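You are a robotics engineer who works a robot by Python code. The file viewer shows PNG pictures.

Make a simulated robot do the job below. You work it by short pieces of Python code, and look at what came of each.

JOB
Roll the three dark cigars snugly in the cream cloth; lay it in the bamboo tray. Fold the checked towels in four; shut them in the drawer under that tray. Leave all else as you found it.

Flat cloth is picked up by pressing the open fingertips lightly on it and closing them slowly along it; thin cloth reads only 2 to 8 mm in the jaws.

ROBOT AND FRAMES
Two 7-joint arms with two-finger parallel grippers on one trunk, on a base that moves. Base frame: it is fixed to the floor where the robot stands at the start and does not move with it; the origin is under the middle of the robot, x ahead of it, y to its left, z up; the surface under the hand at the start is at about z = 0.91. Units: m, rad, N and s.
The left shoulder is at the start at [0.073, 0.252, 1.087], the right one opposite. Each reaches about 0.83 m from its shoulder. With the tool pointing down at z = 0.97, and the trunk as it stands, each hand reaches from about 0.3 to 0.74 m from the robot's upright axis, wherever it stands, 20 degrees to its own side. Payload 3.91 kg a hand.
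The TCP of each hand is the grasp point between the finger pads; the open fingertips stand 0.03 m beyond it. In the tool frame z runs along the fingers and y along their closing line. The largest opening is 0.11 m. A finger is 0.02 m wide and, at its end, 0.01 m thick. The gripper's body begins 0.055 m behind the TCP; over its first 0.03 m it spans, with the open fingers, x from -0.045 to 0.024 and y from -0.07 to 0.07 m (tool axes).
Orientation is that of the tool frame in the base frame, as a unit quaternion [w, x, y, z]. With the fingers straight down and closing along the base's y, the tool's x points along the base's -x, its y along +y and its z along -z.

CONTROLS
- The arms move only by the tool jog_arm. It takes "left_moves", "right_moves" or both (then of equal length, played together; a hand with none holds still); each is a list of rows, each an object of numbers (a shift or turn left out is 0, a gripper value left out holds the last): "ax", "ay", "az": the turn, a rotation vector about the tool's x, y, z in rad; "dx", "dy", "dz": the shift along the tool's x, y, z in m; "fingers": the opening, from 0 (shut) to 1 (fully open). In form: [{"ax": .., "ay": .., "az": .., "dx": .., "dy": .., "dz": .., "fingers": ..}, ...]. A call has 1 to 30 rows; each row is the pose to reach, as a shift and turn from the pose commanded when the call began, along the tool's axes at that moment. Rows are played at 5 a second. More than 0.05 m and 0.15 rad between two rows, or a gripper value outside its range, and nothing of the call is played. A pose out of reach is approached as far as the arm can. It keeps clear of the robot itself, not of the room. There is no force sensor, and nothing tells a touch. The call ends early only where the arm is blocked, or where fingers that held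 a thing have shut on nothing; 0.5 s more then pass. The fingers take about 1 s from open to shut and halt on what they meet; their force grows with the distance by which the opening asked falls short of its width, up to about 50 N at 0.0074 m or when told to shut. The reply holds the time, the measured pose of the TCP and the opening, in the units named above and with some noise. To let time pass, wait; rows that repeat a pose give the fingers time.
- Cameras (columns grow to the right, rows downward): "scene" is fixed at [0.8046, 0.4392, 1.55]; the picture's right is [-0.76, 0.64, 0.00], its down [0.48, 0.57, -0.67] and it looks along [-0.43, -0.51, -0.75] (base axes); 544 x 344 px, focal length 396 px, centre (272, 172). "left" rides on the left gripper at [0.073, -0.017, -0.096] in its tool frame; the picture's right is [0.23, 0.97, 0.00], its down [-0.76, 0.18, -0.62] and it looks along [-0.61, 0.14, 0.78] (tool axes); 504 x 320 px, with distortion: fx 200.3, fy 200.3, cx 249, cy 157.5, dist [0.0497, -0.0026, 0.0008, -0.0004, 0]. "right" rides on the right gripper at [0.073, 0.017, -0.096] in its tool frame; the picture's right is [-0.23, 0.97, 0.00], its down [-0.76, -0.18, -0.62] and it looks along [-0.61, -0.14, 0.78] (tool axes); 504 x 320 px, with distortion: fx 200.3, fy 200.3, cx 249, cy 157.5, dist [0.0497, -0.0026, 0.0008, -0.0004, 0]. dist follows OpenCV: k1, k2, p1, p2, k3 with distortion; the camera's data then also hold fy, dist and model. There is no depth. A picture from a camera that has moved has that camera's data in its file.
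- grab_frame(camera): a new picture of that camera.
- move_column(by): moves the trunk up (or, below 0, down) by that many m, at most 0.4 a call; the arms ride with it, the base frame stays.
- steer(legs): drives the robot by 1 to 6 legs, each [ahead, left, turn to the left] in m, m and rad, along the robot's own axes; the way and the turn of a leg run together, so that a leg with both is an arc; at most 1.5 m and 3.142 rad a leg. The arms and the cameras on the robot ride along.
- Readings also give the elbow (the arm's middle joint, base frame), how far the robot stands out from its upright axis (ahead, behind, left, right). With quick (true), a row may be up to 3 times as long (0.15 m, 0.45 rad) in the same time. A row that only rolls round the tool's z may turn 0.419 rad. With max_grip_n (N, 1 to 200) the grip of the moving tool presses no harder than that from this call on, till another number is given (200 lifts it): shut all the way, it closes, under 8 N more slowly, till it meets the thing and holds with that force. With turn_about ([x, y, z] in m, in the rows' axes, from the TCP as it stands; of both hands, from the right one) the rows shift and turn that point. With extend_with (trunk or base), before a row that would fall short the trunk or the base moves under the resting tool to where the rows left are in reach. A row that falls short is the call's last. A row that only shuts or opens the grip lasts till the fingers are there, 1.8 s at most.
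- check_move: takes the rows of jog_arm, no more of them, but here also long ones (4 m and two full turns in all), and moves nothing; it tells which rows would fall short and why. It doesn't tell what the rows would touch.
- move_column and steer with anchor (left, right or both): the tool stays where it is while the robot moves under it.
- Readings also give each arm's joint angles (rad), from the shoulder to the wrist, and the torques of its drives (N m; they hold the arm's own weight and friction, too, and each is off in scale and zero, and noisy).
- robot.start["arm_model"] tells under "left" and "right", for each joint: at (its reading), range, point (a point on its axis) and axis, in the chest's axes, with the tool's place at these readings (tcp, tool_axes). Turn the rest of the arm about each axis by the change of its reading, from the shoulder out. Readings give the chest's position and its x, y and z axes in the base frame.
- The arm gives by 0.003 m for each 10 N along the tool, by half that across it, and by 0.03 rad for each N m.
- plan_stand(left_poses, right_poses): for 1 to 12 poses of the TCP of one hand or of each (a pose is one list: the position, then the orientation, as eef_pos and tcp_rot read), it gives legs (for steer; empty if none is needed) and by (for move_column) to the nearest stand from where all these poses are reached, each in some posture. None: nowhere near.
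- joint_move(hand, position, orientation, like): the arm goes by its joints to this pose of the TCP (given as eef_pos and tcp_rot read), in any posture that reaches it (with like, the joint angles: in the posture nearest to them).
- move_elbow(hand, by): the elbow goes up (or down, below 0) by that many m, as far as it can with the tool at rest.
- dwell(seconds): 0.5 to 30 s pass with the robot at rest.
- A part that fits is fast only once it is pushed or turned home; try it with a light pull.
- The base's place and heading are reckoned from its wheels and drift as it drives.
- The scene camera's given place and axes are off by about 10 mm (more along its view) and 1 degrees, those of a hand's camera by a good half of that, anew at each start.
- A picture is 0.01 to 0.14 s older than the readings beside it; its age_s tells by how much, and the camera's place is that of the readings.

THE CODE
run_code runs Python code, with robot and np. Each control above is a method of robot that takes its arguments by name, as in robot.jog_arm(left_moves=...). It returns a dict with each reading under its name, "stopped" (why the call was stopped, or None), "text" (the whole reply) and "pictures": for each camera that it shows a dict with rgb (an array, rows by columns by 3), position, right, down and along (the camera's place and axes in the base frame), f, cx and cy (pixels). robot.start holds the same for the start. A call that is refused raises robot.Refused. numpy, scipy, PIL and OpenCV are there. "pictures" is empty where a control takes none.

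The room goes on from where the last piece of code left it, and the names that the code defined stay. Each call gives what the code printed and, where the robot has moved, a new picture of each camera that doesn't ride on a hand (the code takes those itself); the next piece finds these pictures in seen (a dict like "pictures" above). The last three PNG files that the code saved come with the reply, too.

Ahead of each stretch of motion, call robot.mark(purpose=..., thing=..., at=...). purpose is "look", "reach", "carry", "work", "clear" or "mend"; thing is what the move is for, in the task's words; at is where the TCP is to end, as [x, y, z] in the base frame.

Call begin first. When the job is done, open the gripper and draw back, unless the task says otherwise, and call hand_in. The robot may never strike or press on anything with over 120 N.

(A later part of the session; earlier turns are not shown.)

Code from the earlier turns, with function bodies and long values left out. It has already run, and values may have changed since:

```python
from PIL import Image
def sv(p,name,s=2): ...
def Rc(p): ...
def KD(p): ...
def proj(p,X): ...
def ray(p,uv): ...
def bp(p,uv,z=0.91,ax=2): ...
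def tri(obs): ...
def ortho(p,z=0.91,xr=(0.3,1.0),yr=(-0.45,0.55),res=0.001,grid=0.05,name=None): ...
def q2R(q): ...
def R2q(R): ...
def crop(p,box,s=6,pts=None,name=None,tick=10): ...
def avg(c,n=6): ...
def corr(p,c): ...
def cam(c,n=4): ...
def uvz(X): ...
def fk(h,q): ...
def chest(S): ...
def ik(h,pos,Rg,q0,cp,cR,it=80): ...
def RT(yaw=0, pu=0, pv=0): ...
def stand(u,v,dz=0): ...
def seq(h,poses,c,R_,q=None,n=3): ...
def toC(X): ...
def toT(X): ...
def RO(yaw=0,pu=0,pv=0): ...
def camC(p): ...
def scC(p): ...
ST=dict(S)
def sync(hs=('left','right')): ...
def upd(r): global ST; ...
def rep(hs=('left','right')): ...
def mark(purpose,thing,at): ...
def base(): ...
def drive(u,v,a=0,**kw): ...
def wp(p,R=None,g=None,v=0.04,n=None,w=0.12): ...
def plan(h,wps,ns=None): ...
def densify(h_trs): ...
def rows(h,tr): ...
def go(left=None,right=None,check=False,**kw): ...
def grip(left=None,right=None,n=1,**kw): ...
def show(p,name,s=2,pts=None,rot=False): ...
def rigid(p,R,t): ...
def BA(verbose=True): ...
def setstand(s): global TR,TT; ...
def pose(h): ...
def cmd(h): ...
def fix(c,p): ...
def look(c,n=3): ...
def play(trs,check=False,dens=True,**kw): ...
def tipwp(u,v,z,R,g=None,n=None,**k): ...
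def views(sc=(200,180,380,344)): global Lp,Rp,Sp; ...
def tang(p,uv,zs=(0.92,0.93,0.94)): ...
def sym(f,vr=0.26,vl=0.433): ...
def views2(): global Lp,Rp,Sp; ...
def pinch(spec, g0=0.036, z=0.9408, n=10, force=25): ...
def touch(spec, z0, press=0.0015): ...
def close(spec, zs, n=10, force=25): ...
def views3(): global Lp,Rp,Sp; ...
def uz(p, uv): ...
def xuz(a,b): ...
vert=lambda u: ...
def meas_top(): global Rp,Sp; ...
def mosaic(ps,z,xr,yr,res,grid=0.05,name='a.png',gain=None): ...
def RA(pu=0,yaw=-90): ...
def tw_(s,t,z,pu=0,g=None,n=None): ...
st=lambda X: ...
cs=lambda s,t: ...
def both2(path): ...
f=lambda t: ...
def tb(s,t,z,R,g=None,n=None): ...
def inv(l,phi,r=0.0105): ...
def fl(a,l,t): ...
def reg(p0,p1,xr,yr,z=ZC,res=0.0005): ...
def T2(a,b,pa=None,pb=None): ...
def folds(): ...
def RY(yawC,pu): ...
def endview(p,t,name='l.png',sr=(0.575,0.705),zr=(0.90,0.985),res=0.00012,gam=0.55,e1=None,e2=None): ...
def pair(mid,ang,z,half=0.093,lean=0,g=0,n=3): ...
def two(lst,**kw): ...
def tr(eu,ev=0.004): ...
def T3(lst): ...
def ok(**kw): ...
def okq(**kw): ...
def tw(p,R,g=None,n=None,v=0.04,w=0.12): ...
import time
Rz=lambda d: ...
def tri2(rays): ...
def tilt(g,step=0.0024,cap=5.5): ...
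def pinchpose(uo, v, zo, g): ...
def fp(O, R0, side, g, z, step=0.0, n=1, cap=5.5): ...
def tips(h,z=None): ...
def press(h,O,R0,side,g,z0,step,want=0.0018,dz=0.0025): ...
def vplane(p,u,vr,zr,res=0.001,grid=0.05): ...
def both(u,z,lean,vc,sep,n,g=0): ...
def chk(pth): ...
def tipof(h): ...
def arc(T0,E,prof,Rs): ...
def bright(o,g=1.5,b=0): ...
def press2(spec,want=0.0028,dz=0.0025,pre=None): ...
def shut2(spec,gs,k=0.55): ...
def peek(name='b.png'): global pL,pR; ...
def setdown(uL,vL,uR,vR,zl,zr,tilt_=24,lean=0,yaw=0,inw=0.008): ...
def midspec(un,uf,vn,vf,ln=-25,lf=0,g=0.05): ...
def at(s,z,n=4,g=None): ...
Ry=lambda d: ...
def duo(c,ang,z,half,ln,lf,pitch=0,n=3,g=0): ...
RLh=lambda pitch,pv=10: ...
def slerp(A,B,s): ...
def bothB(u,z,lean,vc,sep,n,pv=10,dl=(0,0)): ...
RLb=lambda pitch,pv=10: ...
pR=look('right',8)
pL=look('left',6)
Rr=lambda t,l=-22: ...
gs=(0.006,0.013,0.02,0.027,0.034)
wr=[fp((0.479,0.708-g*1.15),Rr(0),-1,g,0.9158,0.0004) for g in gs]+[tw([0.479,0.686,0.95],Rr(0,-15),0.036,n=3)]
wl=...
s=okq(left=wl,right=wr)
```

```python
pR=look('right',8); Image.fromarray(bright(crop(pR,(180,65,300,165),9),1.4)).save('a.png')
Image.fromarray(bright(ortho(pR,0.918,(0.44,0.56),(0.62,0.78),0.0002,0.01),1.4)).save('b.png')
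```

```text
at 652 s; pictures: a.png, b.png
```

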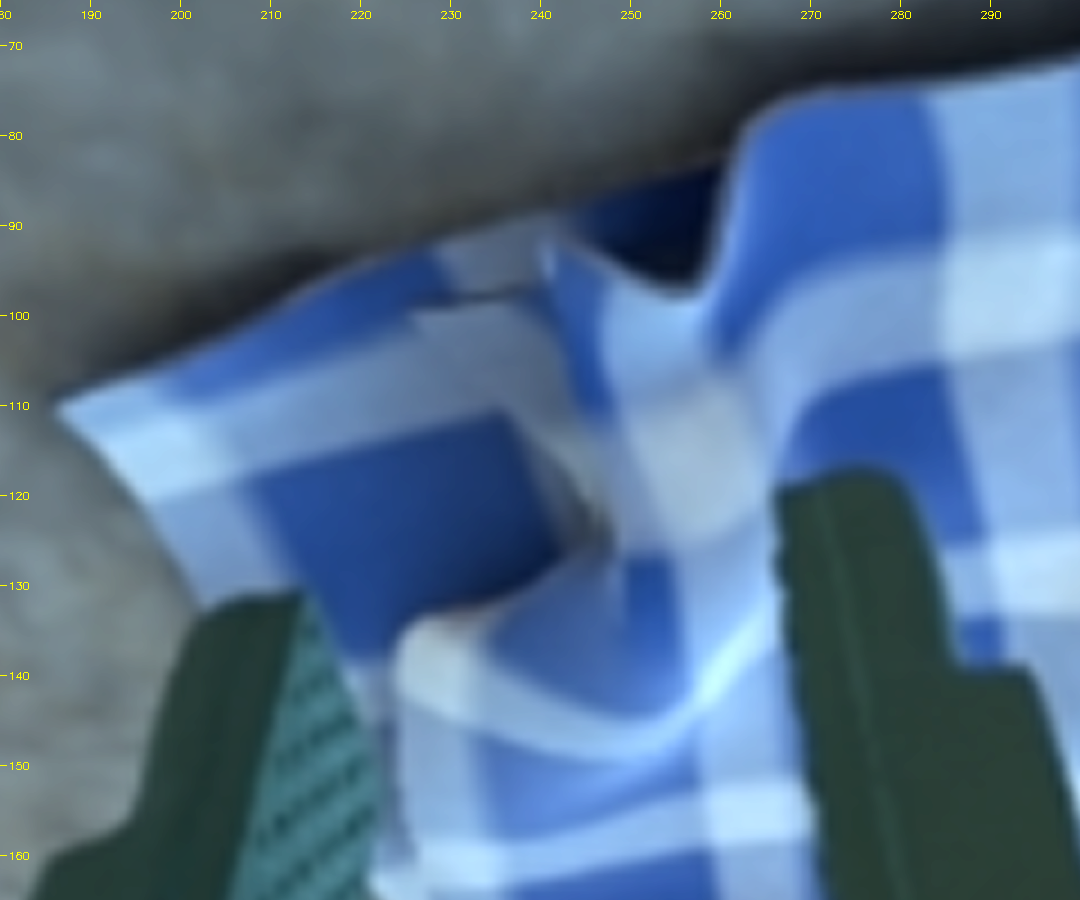

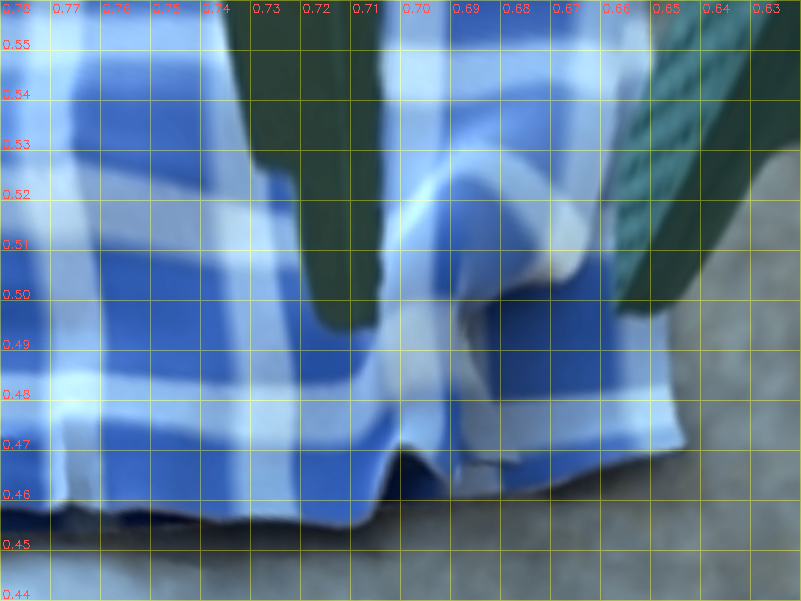

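```python
Rv=Rz(2.5)@RO(0,-3,0)
mark('mend','blue checked towel',[0.476,0.686,0.945])
go(right=[fp((0.476,0.683),Rv,-1,0.03,0.935,0.0003,n=3),fp((0.476,0.683),Rv,-1,0.03,0.9135,0.0003,n=3)]); rep(['right'])
pR=look('right'); o1=bright(crop(pR,(170,70,330,180),4),1.4)
go(right=[fp((0.4765,0.683-(g-0.03)*1.0),Rv,-1,g,0.9135,0.0003) for g in (0.037,0.044,0.051,0.057)]+[tw([0.477,0.686,0.95],Rv,0.058,n=2)])
pR=look('right'); o2=bright(crop(pR,(170,70,330,180),4),1.4); Image.fromarray(np.concatenate([o1,o2],1)).save('b.png')
```

```text
right at [0.4727 0.6977 0.9451] err [-1.1  0.1  1. ] rot [-0.1 -0.2  0. ] gap 0.0284 q [ 2.37  0.7  -1.8   1.57 -1.41  1.47 -2.34] tau [17.75, -0.63, 6.9, -1.7, 0.0, 0.24, 0.0]
clock 653.9
at 656 s; pictures: scene, b.png
```

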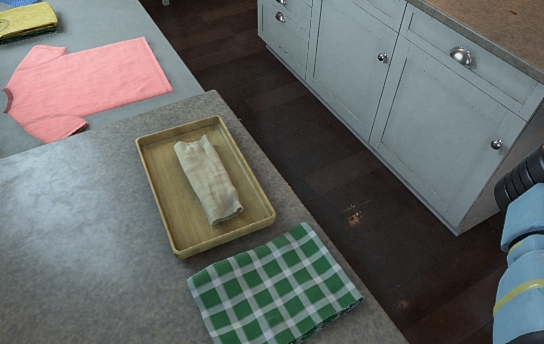

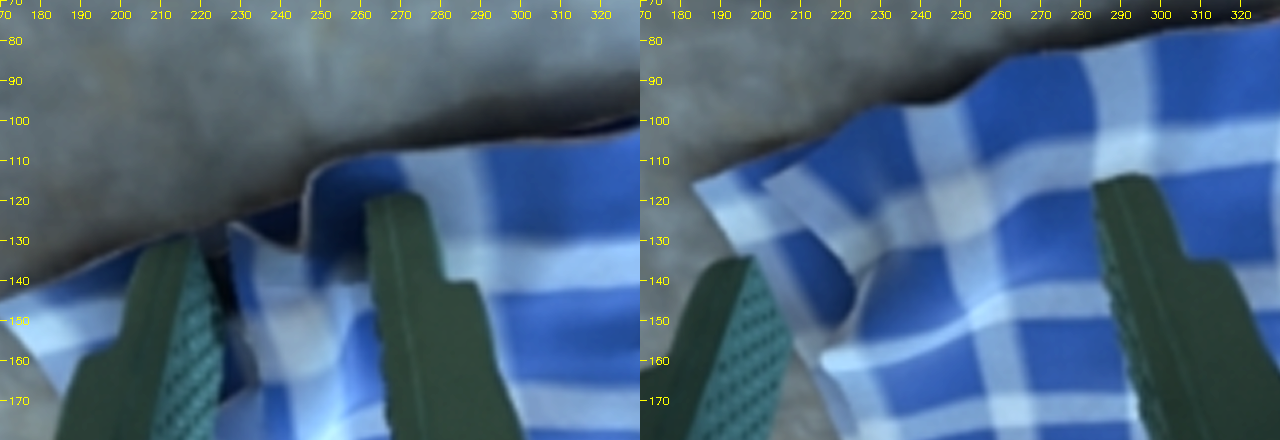

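```python
mark('reach','blue checked towel',[0.55,0.90,1.05])
go(left=[tw([0.45,1.10,1.05],RO(-40,-8,0),0.06,n=5),tw([0.44,1.06,1.07],RO(0,0,0),0.08,n=4)],right=[tw([0.47,0.71,1.03],RO(0,0,0),0.07,n=5),tw([0.46,0.74,1.07],RO(0,0,0),0.08,n=4)])
pL=look('left'); pR=look('right'); pLa,pRa=pL,pR
mosaic([pL,pR],0.918,(0.40,0.70),(0.61,1.19),0.0006,0.05,'a.png',gain=[1,1.3])
```

```text
at 660 s; pictures: scene, a.png
```

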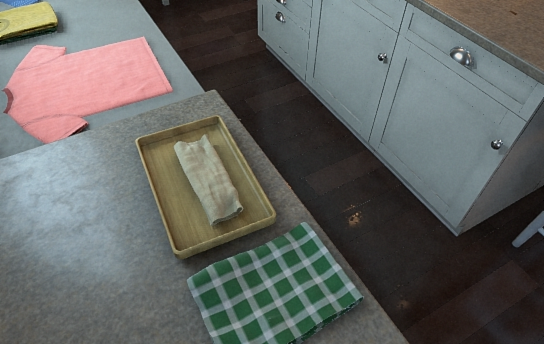

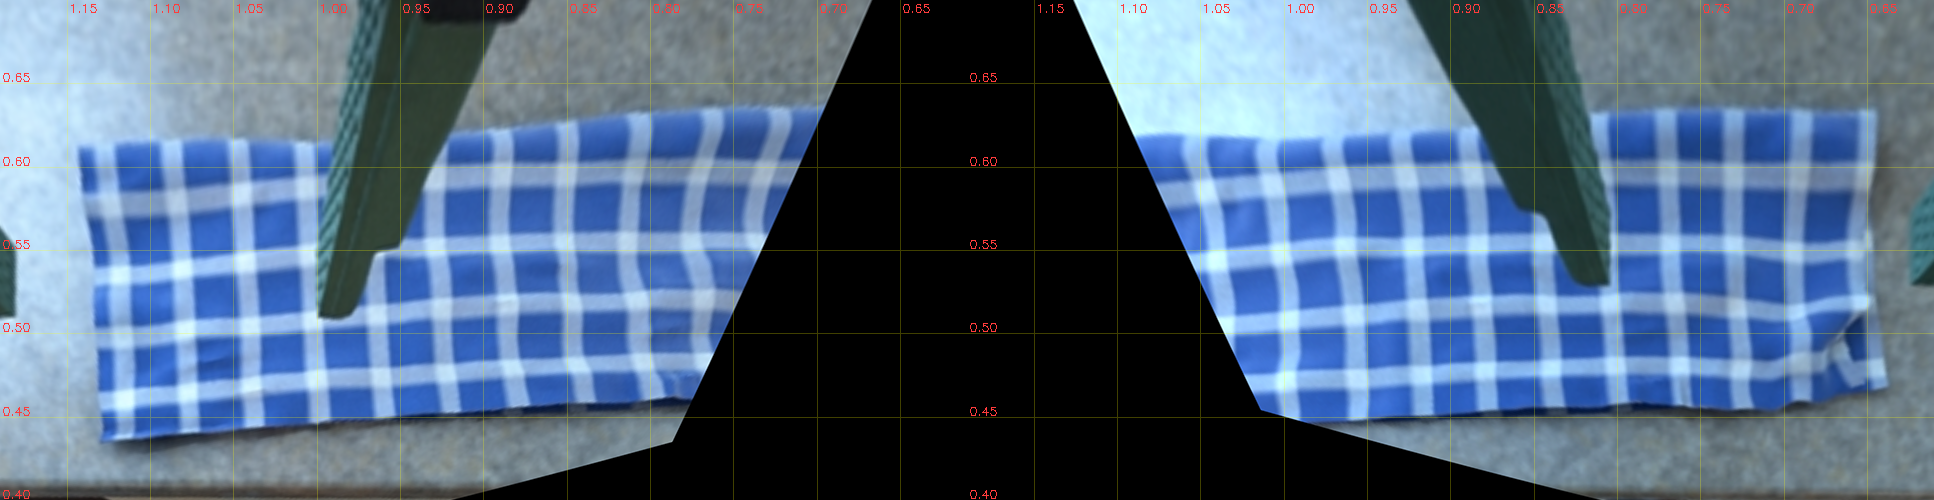

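```python
drive(0.012,0.89,0.0)
def midspec2(pn,pf,ang,g=0.10,ln=-25,lf=0):
    d=Rz(ang)[:2,1]
    return {'left':dict(O=np.array(pn)+d*g/2,R=Rz(ang)@RO(0,ln,0),side=1,g=g,z=0.9095,step=0.0,k=0.51),'right':dict(O=np.array(pf)+d*g/2,R=Rz(ang)@RO(0,lf,0),side=1,g=g,z=0.9125,step=0.0,k=0.51)}
SP=midspec2((0.469,0.889),(0.609,0.8975),3.5)
wl=[tw([0.49,0.98,1.01],RO(0,-18,0),0.10,n=4),at(SP['left'],0.945)]; wr=[tw([0.61,0.83,1.01],RO(0,0,0),0.10,n=4),at(SP['right'],0.945)]
s=okq(left=wl+[at(SP['left'],0.905,2)],right=wr+[at(SP['right'],0.91,2)]); print(s)
if s=='OK':
    go(left=wl,right=wr); rep()
    pL=look('left'); pR=look('right')
    mosaic([pL,pR],0.917,(0.40,0.70),(0.72,1.06),0.0005,0.02,'a.png',gain=[1,1.3])
```

```text
base [0.0135 0.8932 0.0003]
OK
left at [0.4567 0.888  0.9768] err [ 0.3 -0.2  0.3] rot [-0.1 -0.1 -0.2] gap 0.0998 q [ 2.45  0.23 -1.7   2.03  1.43 -1.5   1.86] tau [14.71, 0.79, 7.77, -1.83, -0.53, 0.11, -0.01]
right at [0.6091 0.898  0.9746] err [ 0.1  0.5 -0.4] rot [ 0.1 -0.1 -0.1] gap 0.1006 q [ 2.36  0.04 -1.75  1.04 -1.27  1.55 -2.22] tau [19.69, 2.62, 6.08, -1.84, -0.06, 0.14, 0.06]
clock 663.8
at 664 s; pictures: scene, a.png
```

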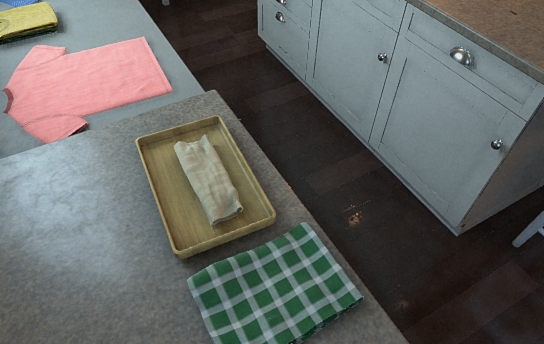

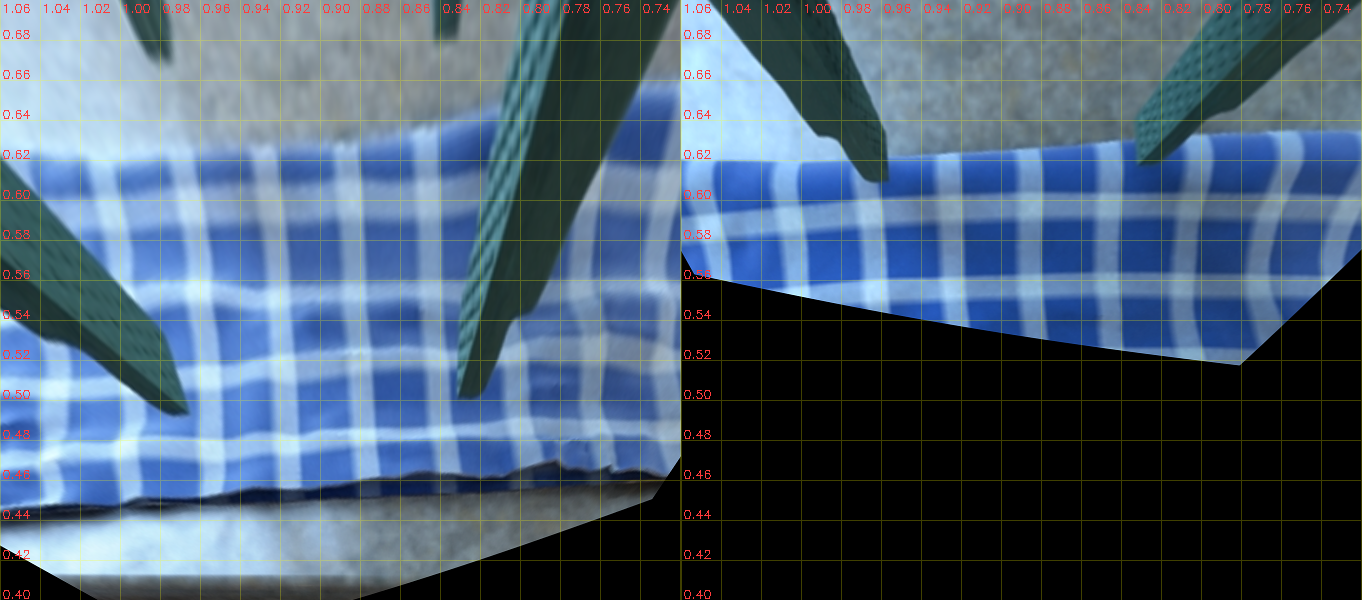

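```python
SP=midspec2((0.473,0.8855),(0.611,0.8945),3.5)
mark('work','blue checked towel',[0.535,0.89,0.942])
press2(SP,want=0.004)
shut2(SP,[0.093,0.086,0.079,0.072,0.065,0.058])
pL=look('left',4); pR=look('right',4)
Image.fromarray(bright(crop(pL,(100,75,450,185),4),1.3)).save('c.png'); Image.fromarray(bright(crop(pR,(100,65,400,200),4),1.5)).save('a.png'); rep()
```

```text
left z 0.9095 give 3.9
right z 0.9125 give 1.9
{'left': 0.0574, 'right': 0.0568}
left at [0.4607 0.8837 0.9449] err [ 0.3 -0.6  4. ] rot [-0.  -0.3  0.2] gap 0.0574 q [ 2.39  0.21 -1.74  2.02  1.35 -1.48  1.89] tau [12.01, 0.08, 5.02, -0.87, 0.22, 0.44, 0.0]
right at [0.611  0.8945 0.9443] err [0.  0.4 3.9] rot [-0.1 -0.4 -0.3] gap 0.0568 q [ 2.31  0.05 -1.77  1.07 -1.31  1.51 -2.21] tau [17.66, 0.83, 4.19, -1.12, 0.16, 0.07, 0.06]
clock 669.3
at 669 s; pictures: scene, c.png, a.png
```

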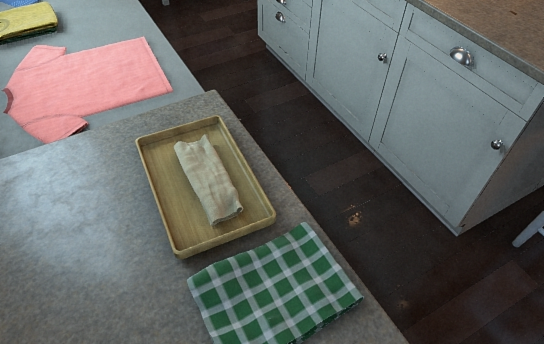

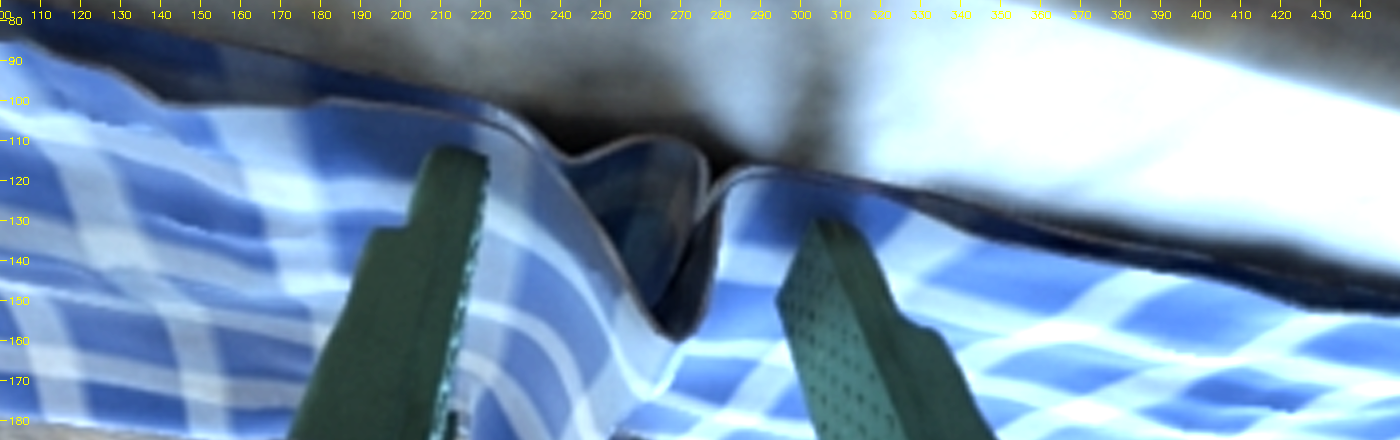

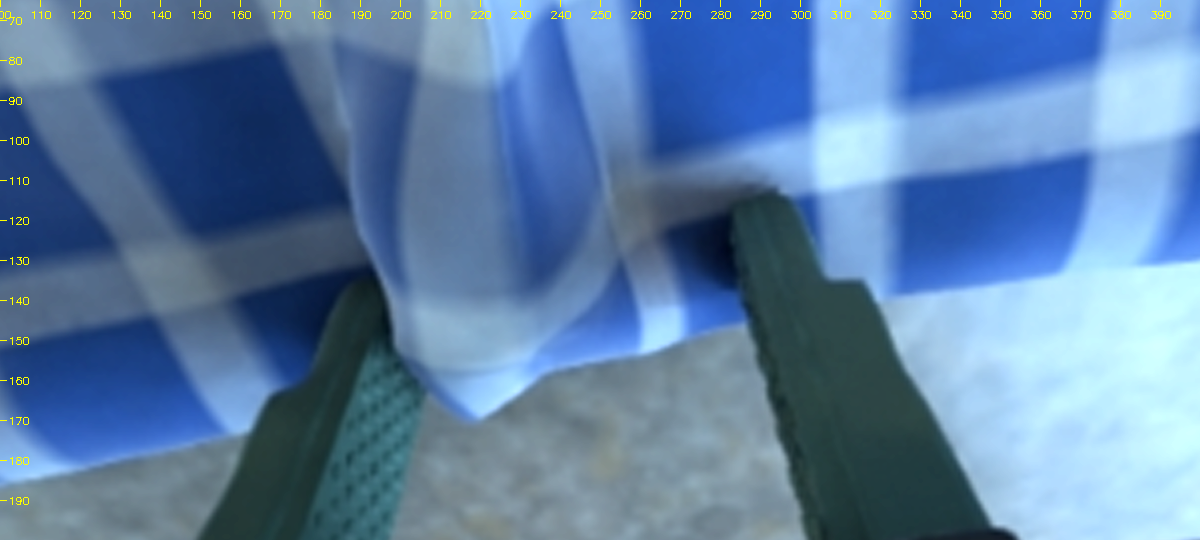

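```python
def finish_mid(SP,seq=((0.049,0.0003),(0.040,0.0006),(0.031,0.001),(0.022,0.002),(0.013,0.004),(0.005,0.006),(0.0,0.0065),(0.0,0.0065))):
    W={}
    for h,s in SP.items():
        d=s['R'][:2,1]; c=s['O']-d*s['g']/2
        W[h]=[fp(c+d*g/2,s['R'],1,g,s['z']+dz,0) for g,dz in seq]
    try: go(**W,max_grip_n=25)
    except RuntimeError as e: print(e)
finish_mid(SP); rep(); peek()
```

```text
left at [0.4612 0.8845 0.9477] err [ 0.9 -0.2  0.3] rot [ 0.3 -0.1  0.2] gap 0.0052 q [ 2.4   0.21 -1.74  2.01  1.36 -1.49  1.88] tau [15.07, -0.46, 7.71, -0.59, 0.0, 0.15, 0.0]
right at [0.6098 0.8945 0.9484] err [-1.2  0.   1.5] rot [ 0.3  0.2 -0.1] gap 0.0035 q [ 2.31  0.05 -1.76  1.07 -1.3   1.52 -2.22] tau [18.41, 2.46, 5.32, -2.6, -0.54, -0.1, -0.01]
clock 677.7
at 678 s; pictures: scene, b.png
```

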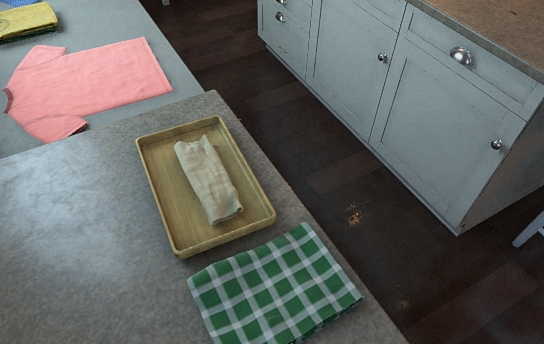

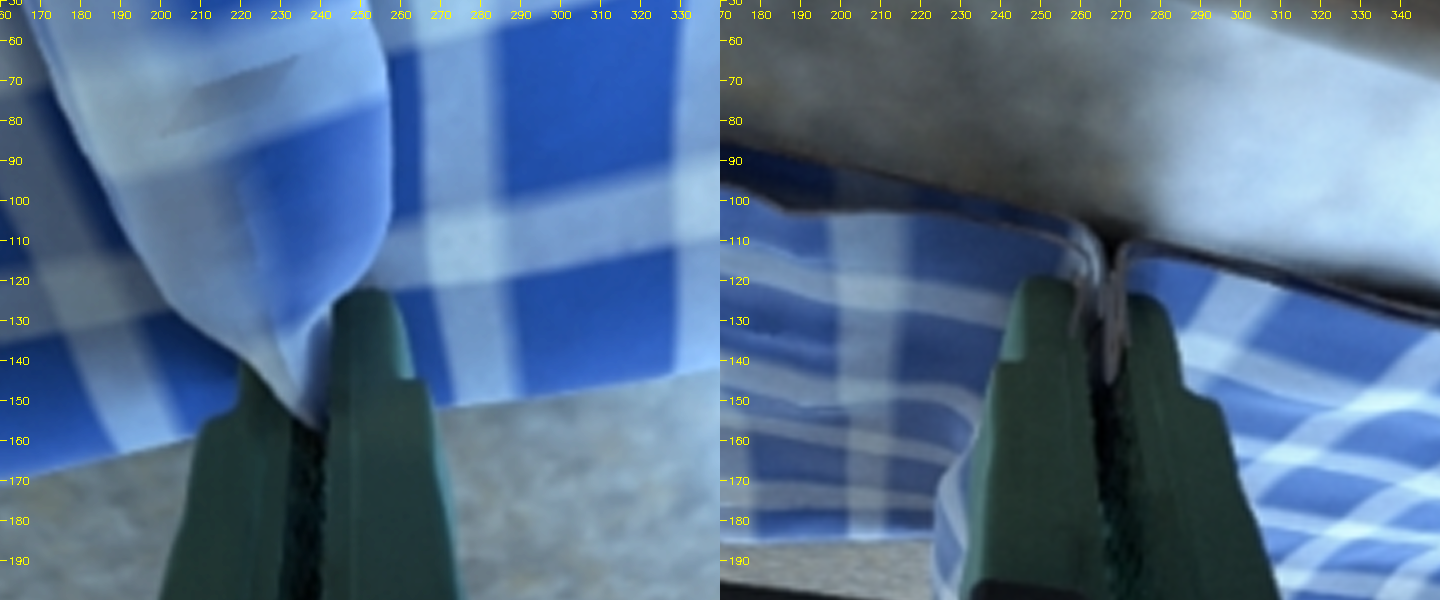

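```python
TL,TRr=tipof('left'),tipof('right'); c0=(TL[:2]+TRr[:2])/2; hf=np.linalg.norm(TL[:2]-TRr[:2])/2; a0=np.degrees(np.arctan2(*(TRr[:2]-TL[:2])[::-1])); print(c0,hf,a0)
pth=[duo(c0,a0,0.96,hf,-25,0,0,2),duo(c0+[-0.003,0],a0-6,1.06,hf,-25,0,0,4),duo(c0+[0.012,0],-33,1.15,hf,-25,0,-5,5),duo((0.61,c0[1]),-90,1.17,hf,-25,0,-12,7)]
s=chk(pth); print(s)
if s=='OK':
    mark('work','blue checked towel',[0.605,0.89,1.2])
    go(left=[a for a,b in pth],right=[b for a,b in pth]); time.sleep(1.5)
    pL=look('left',1); show(pL,'l.png',2); print(ST['left_finger_gap'],ST['right_finger_gap'])
```

```text
[0.542 0.89 ] 0.06914658342969666 3.731396999160496
OK
0.0052 0.0035
at 684 s; pictures: scene, l.png
```

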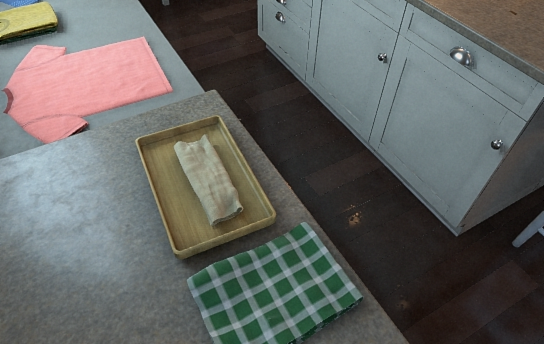

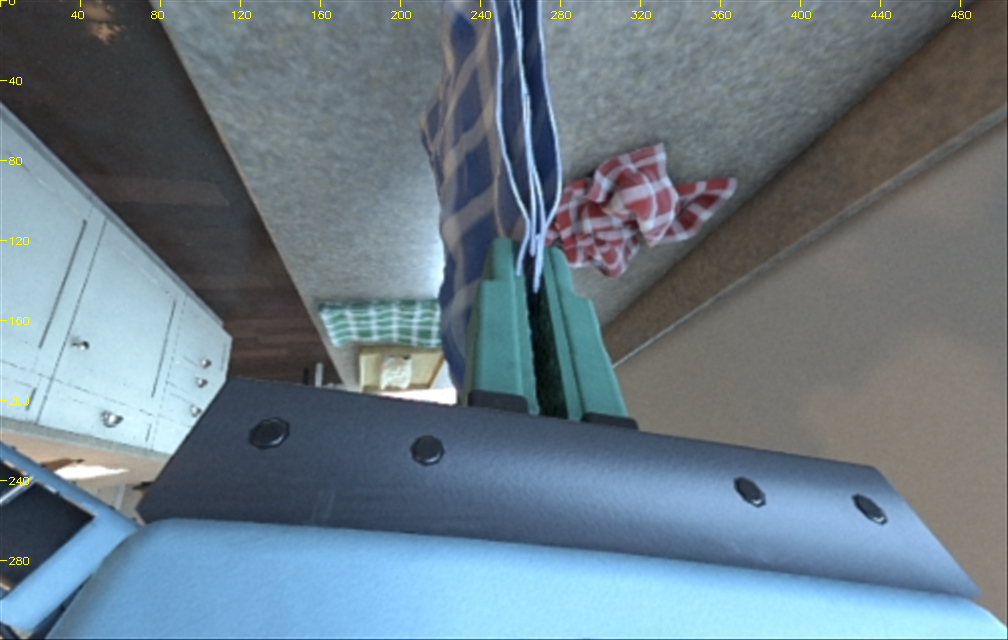

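```python
mark('carry','blue checked towel',[0.46,0.56,0.96])
drive(0.0,0.56,0.0)
VP=0.56
def laypath(VP,du=0):
    return [duo((0.67+du,VP),-90,1.17,hf,-25,0,-20,3),duo((0.72+du,VP),-90,1.15,hf,-25,0,-28,3),duo((0.68+du,VP),-90,1.108,hf,-25,0,-26,3),duo((0.63+du,VP),-90,1.066,hf,-25,0,-25,3),duo((0.56+du,VP),-90,1.0,hf,-25,0,-29,4),duo((0.505+du,VP),-90,0.95,hf,-25,0,-36,3),duo((0.482+du,VP),-90,0.933,hf,-25,0,-40,2)]
pth=laypath(VP)
s=chk(pth); print(s)
if s=='OK':
    go(left=[a for a,b in pth],right=[b for a,b in pth]); rep()
    pL=look('left'); pR=look('right'); show(pL,'l.png',2); show(pR,'r.png',2)
```

```text
base [0.0016 0.5472 0.0063]
OK
left at [0.4644 0.6424 0.9542] err [-0.1  0.5  0.3] rot [ 0.3  0.1 -0. ] gap 0.0052 q [ 1.98  0.84 -1.44  2.4   0.87 -1.19 -0.08] tau [13.74, -0.84, 7.06, 0.29, -0.59, 0.36, -0.08]
right at [0.4628 0.4916 0.9562] err [0.1 0.7 0.2] rot [0.2 0.1 0.2] gap 0.0035 q [ 2.62  0.35 -1.99  2.27 -2.02  1.33  0.44] tau [13.8, 1.49, 6.78, -2.56, -0.58, 0.46, 0.01]
clock 692.6
at 693 s; pictures: scene, l.png, r.png
```

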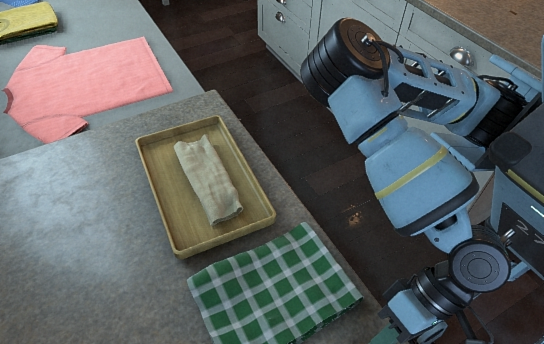

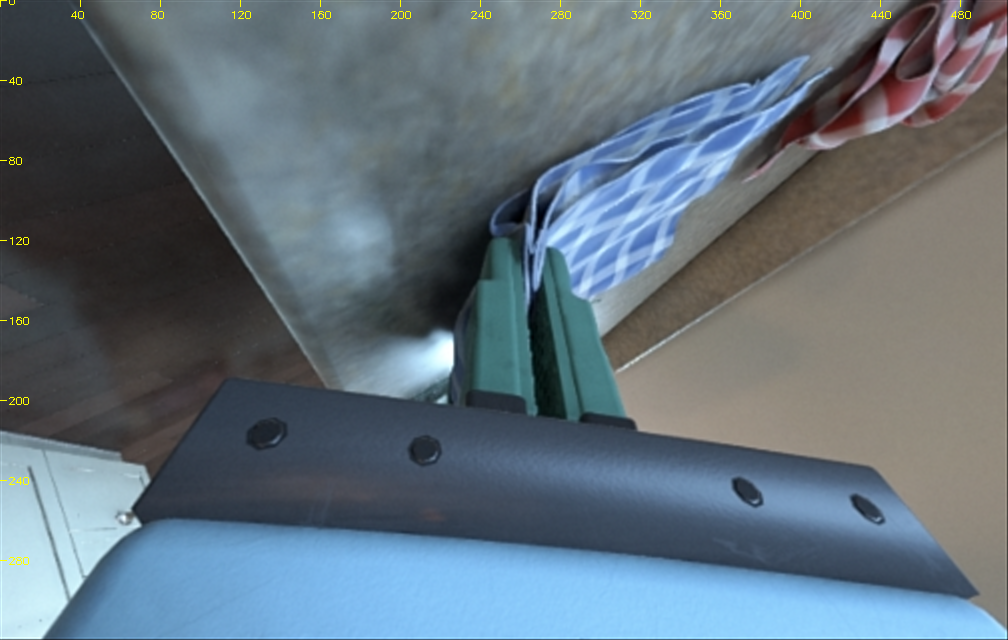

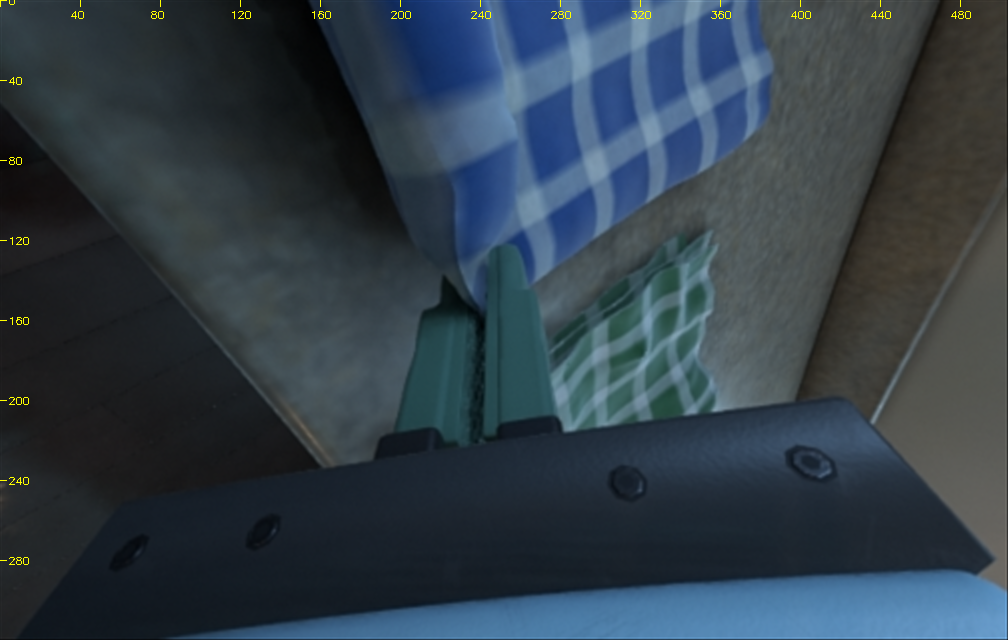

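```python
mark('clear','blue checked towel',[0.45,0.56,1.05])
pth=[duo((0.474,VP),-90,0.938,hf,-25,0,-38,2,0.022),duo((0.442,VP),-90,0.957,hf+0.004,-25,0,-30,3,0.03),duo((0.47,VP),-90,1.04,hf+0.02,-15,0,-10,3,0.035)]
s=chk(pth); print(s)
if s=='OK':
    go(left=[a for a,b in pth],right=[b for a,b in pth])
    pL=look('left',5); pR=look('right'); show(pL,'l.png',2); show(pR,'r.png',2)
    mosaic([pL],0.92,(0.40,0.75),(0.4,0.72),0.0004,0.05,'a.png')
```

```text
OK
at 695 s; pictures: scene, l.png, r.png, a.png
```

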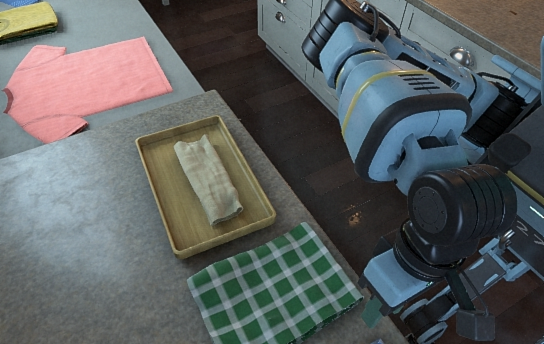

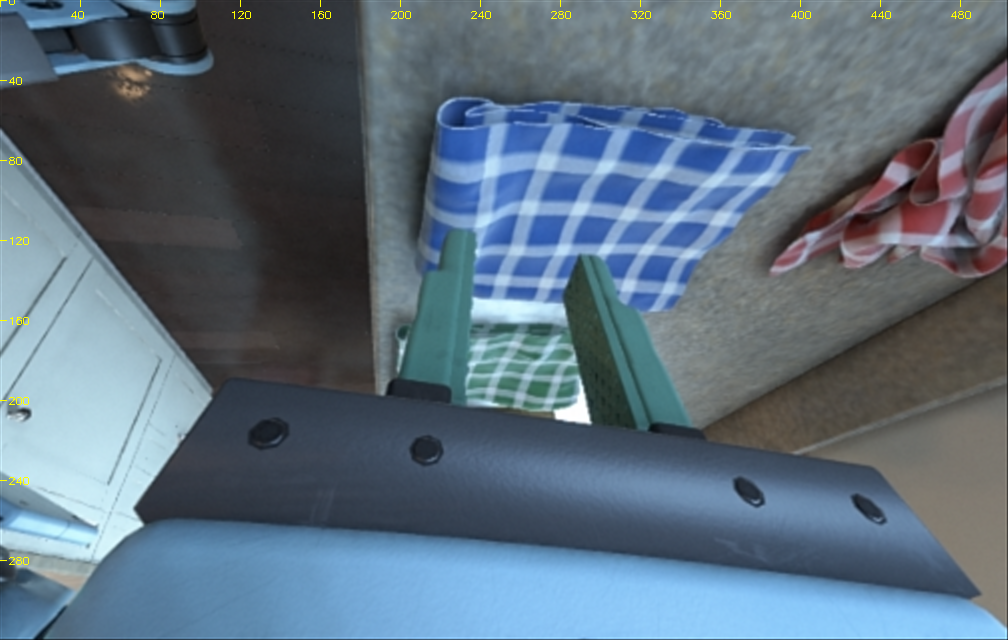

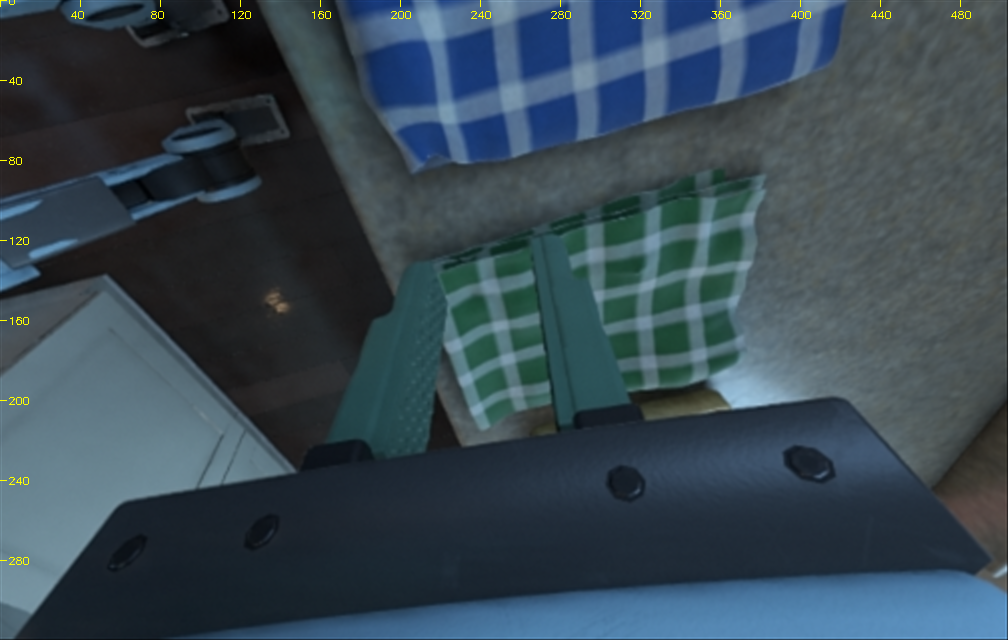

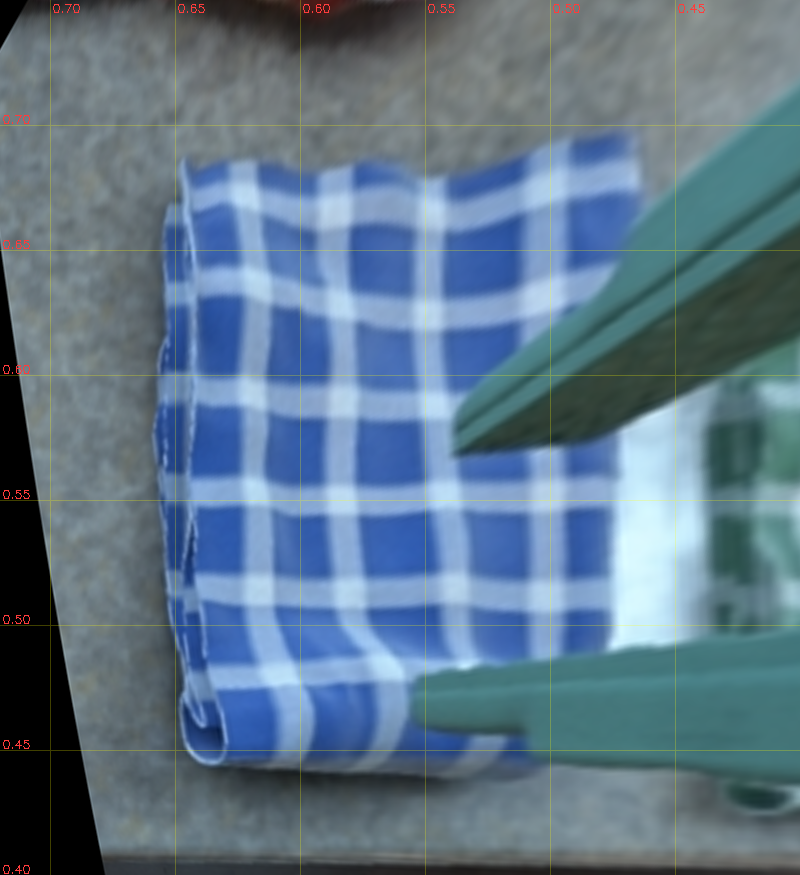

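```python
mark('reach','red checked towel',[0.74,0.56,1.08])
drive(0.10,0.68,0.0)
wl=[tw([0.66,0.79,1.07],RO(-45,-8,5),0.04,n=6),tw([0.77,0.79,1.07],RO(0,-10,0),0.04,n=6)]
wr=[tw([0.66,0.58,1.07],RO(-45,-8,0),0.04,n=6),tw([0.76,0.55,1.06],RO(0,-10,0),0.04,n=6)]
s=okq(left=wl,right=wr); print(s)
if s=='OK':
    go(left=wl,right=wr); rep()
    pL=look('left',8); pR=look('right',8); show(pL,'l.png',2); show(pR,'r.png',2)
    mosaic([pL,pR],0.92,(0.72,1.06),(0.50,0.84),0.0004,0.05,'a.png',gain=[1.1,1.5])
```

```text
base [0.1001 0.6845 0.0013]
OK
left at [0.7657 0.7912 1.0984] err [ 0.9  1.2 -1.2] rot [-0.2  0.1 -0.2] gap 0.0391 q [ 2.44  0.18 -1.54  0.86  1.65 -1.71  0.69] tau [21.0, 0.15, 5.58, -0.94, -0.14, 0.26, 0.02]
right at [0.7554 0.5497 1.0895] err [ 0.6 -0.3 -0. ] rot [-0.1 -0.2 -0.2] gap 0.0394 q [ 2.48  0.28 -1.64  1.   -1.41  1.66 -2.42] tau [20.71, 0.14, 5.94, -1.69, -0.13, 0.13, 0.04]
clock 700.6
at 701 s; pictures: scene, l.png, r.png, a.png
```

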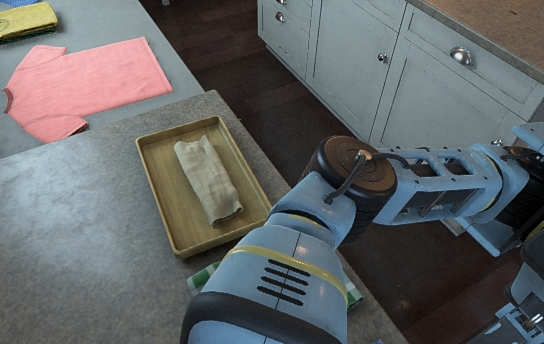

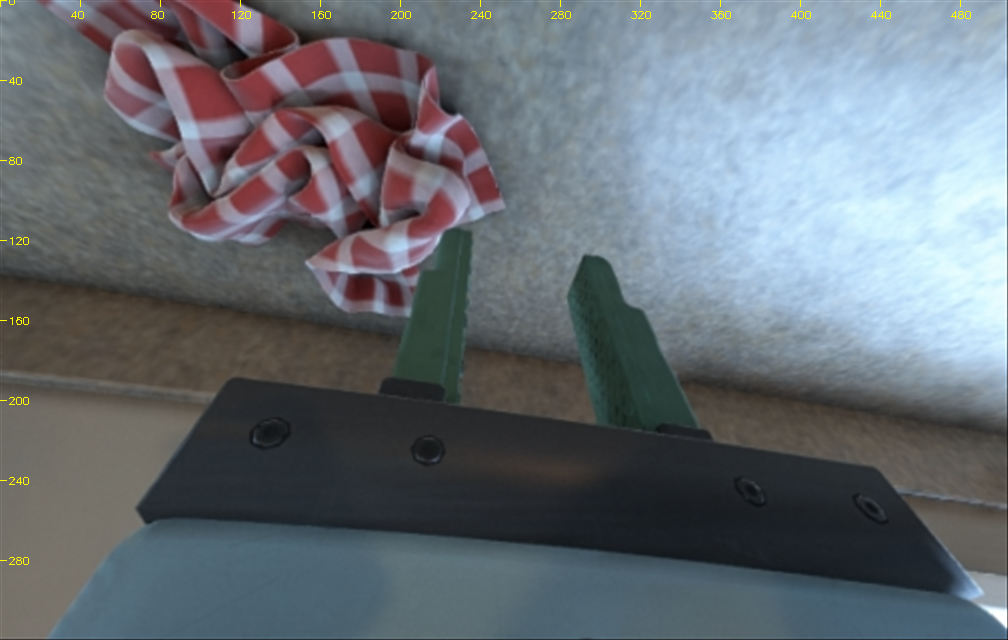

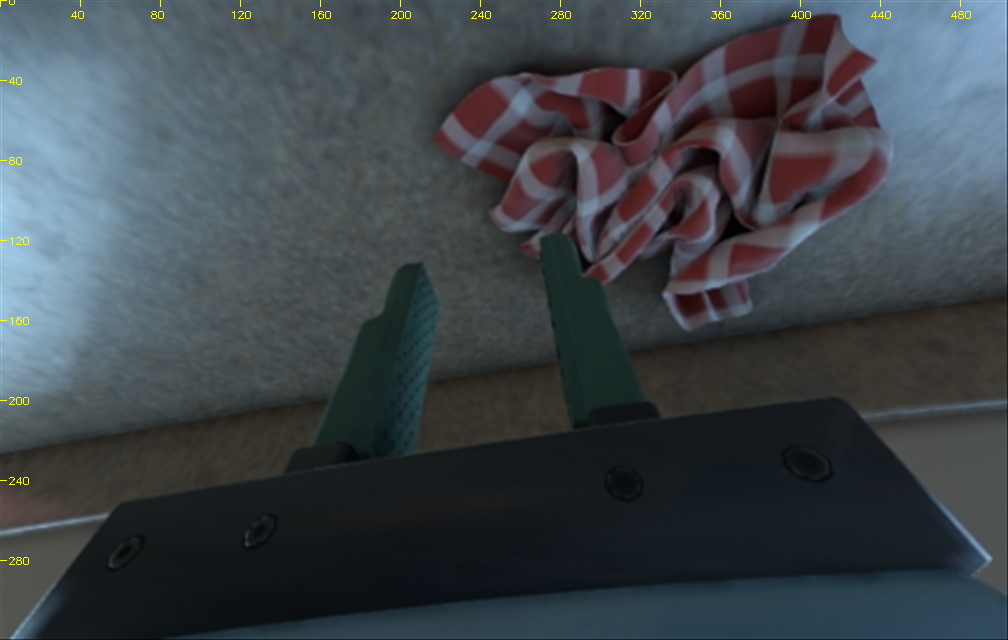

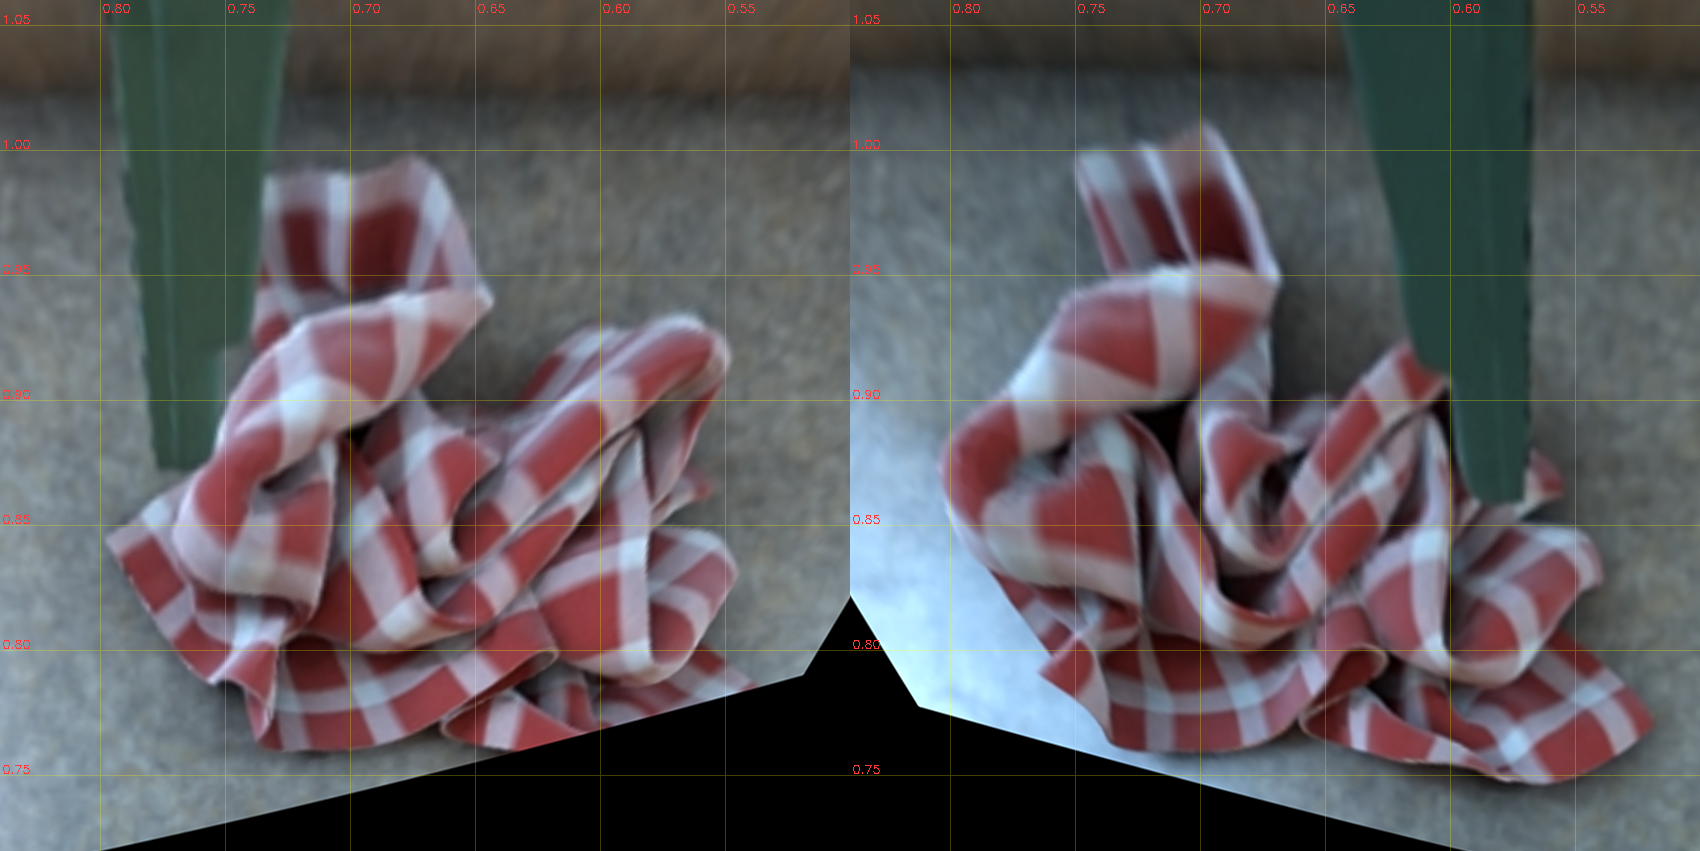

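```python
Image.fromarray(crop(pL,(180,20,270,125),9)).save('a.png'); Image.fromarray(bright(crop(pR,(205,20,345,110),7),1.6)).save('b.png')
print(bp(pL,[[252,104],[243,84],[234,65],[229,57],[233,112]],0.914).round(4))
print(bp(pR,[[217,70],[228,54],[243,41],[260,37],[232,80],[252,90]],0.914).round(4))
pL0,pR0=pL,pR
```

```text
[[0.8493 0.7981 0.914 ]
 [0.8206 0.7785 0.914 ]
 [0.7976 0.762  0.914 ]
 [0.7893 0.7543 0.914 ]
 [0.8708 0.772  0.914 ]]
[[0.7733 0.5175 0.914 ]
 [0.7585 0.5363 0.914 ]
 [0.7494 0.5568 0.914 ]
 [0.75   0.5762 0.914 ]
 [0.7901 0.5319 0.914 ]
 [0.8102 0.5543 0.914 ]]
at 701 s; pictures: a.png, b.png
```

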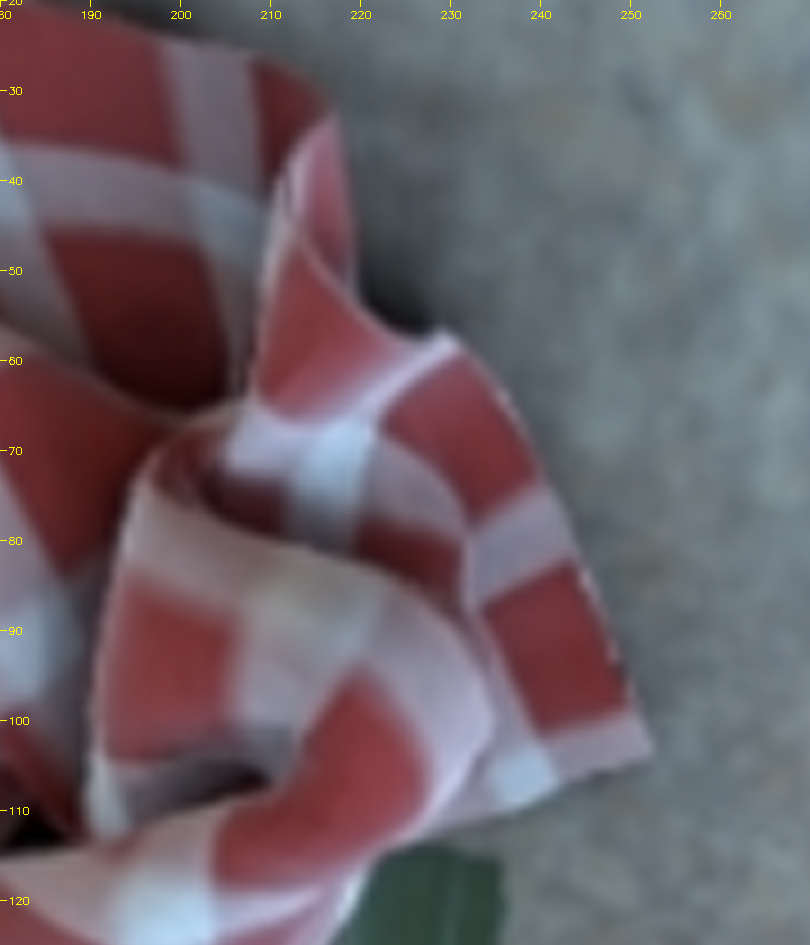

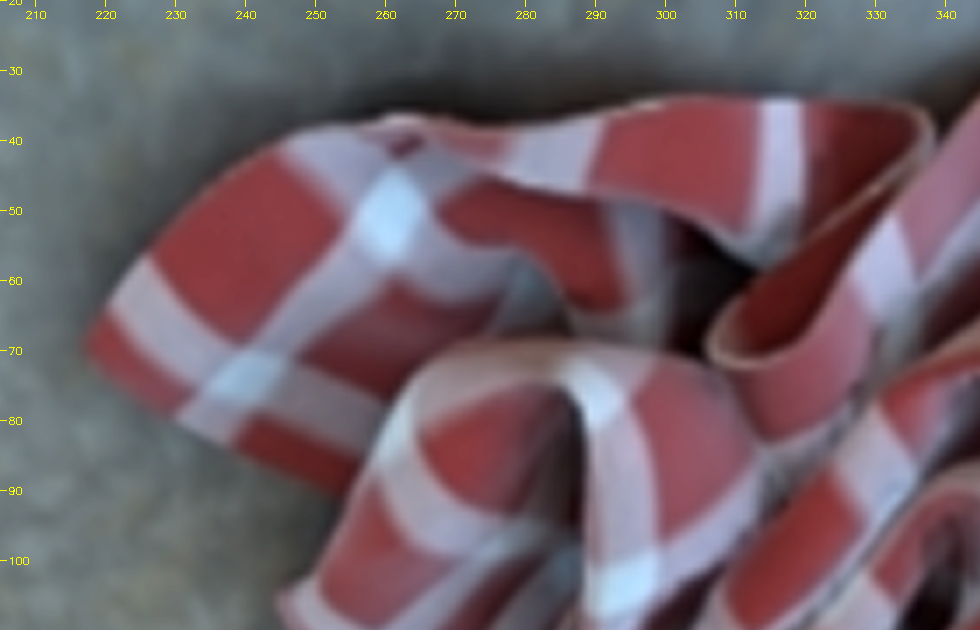

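```python
print(base())
```

```text
(np.float64(0.10040631713699065), np.float64(0.6850035790835879), np.float64(0.0012838303785718819))
at 701 s; pictures: none, as the robot has not moved
```

```python
pL=look('left'); pR=look('right')
r1=np.array([0.773,0.5175]); r2=np.array([0.849,0.798])
mosaic([pL,pR],0.914,(0.66,1.02),(0.44,0.88),0.0005,0.05,'a.png',gain=[1,1.4])
show(pL,'b.png',2); show(pR,'c.png',2)
print(tipof('left'),tipof('right'))
```

```text
[0.77 0.79 1.07] [0.76 0.55 1.06]
at 701 s; pictures: a.png, b.png, c.png
```

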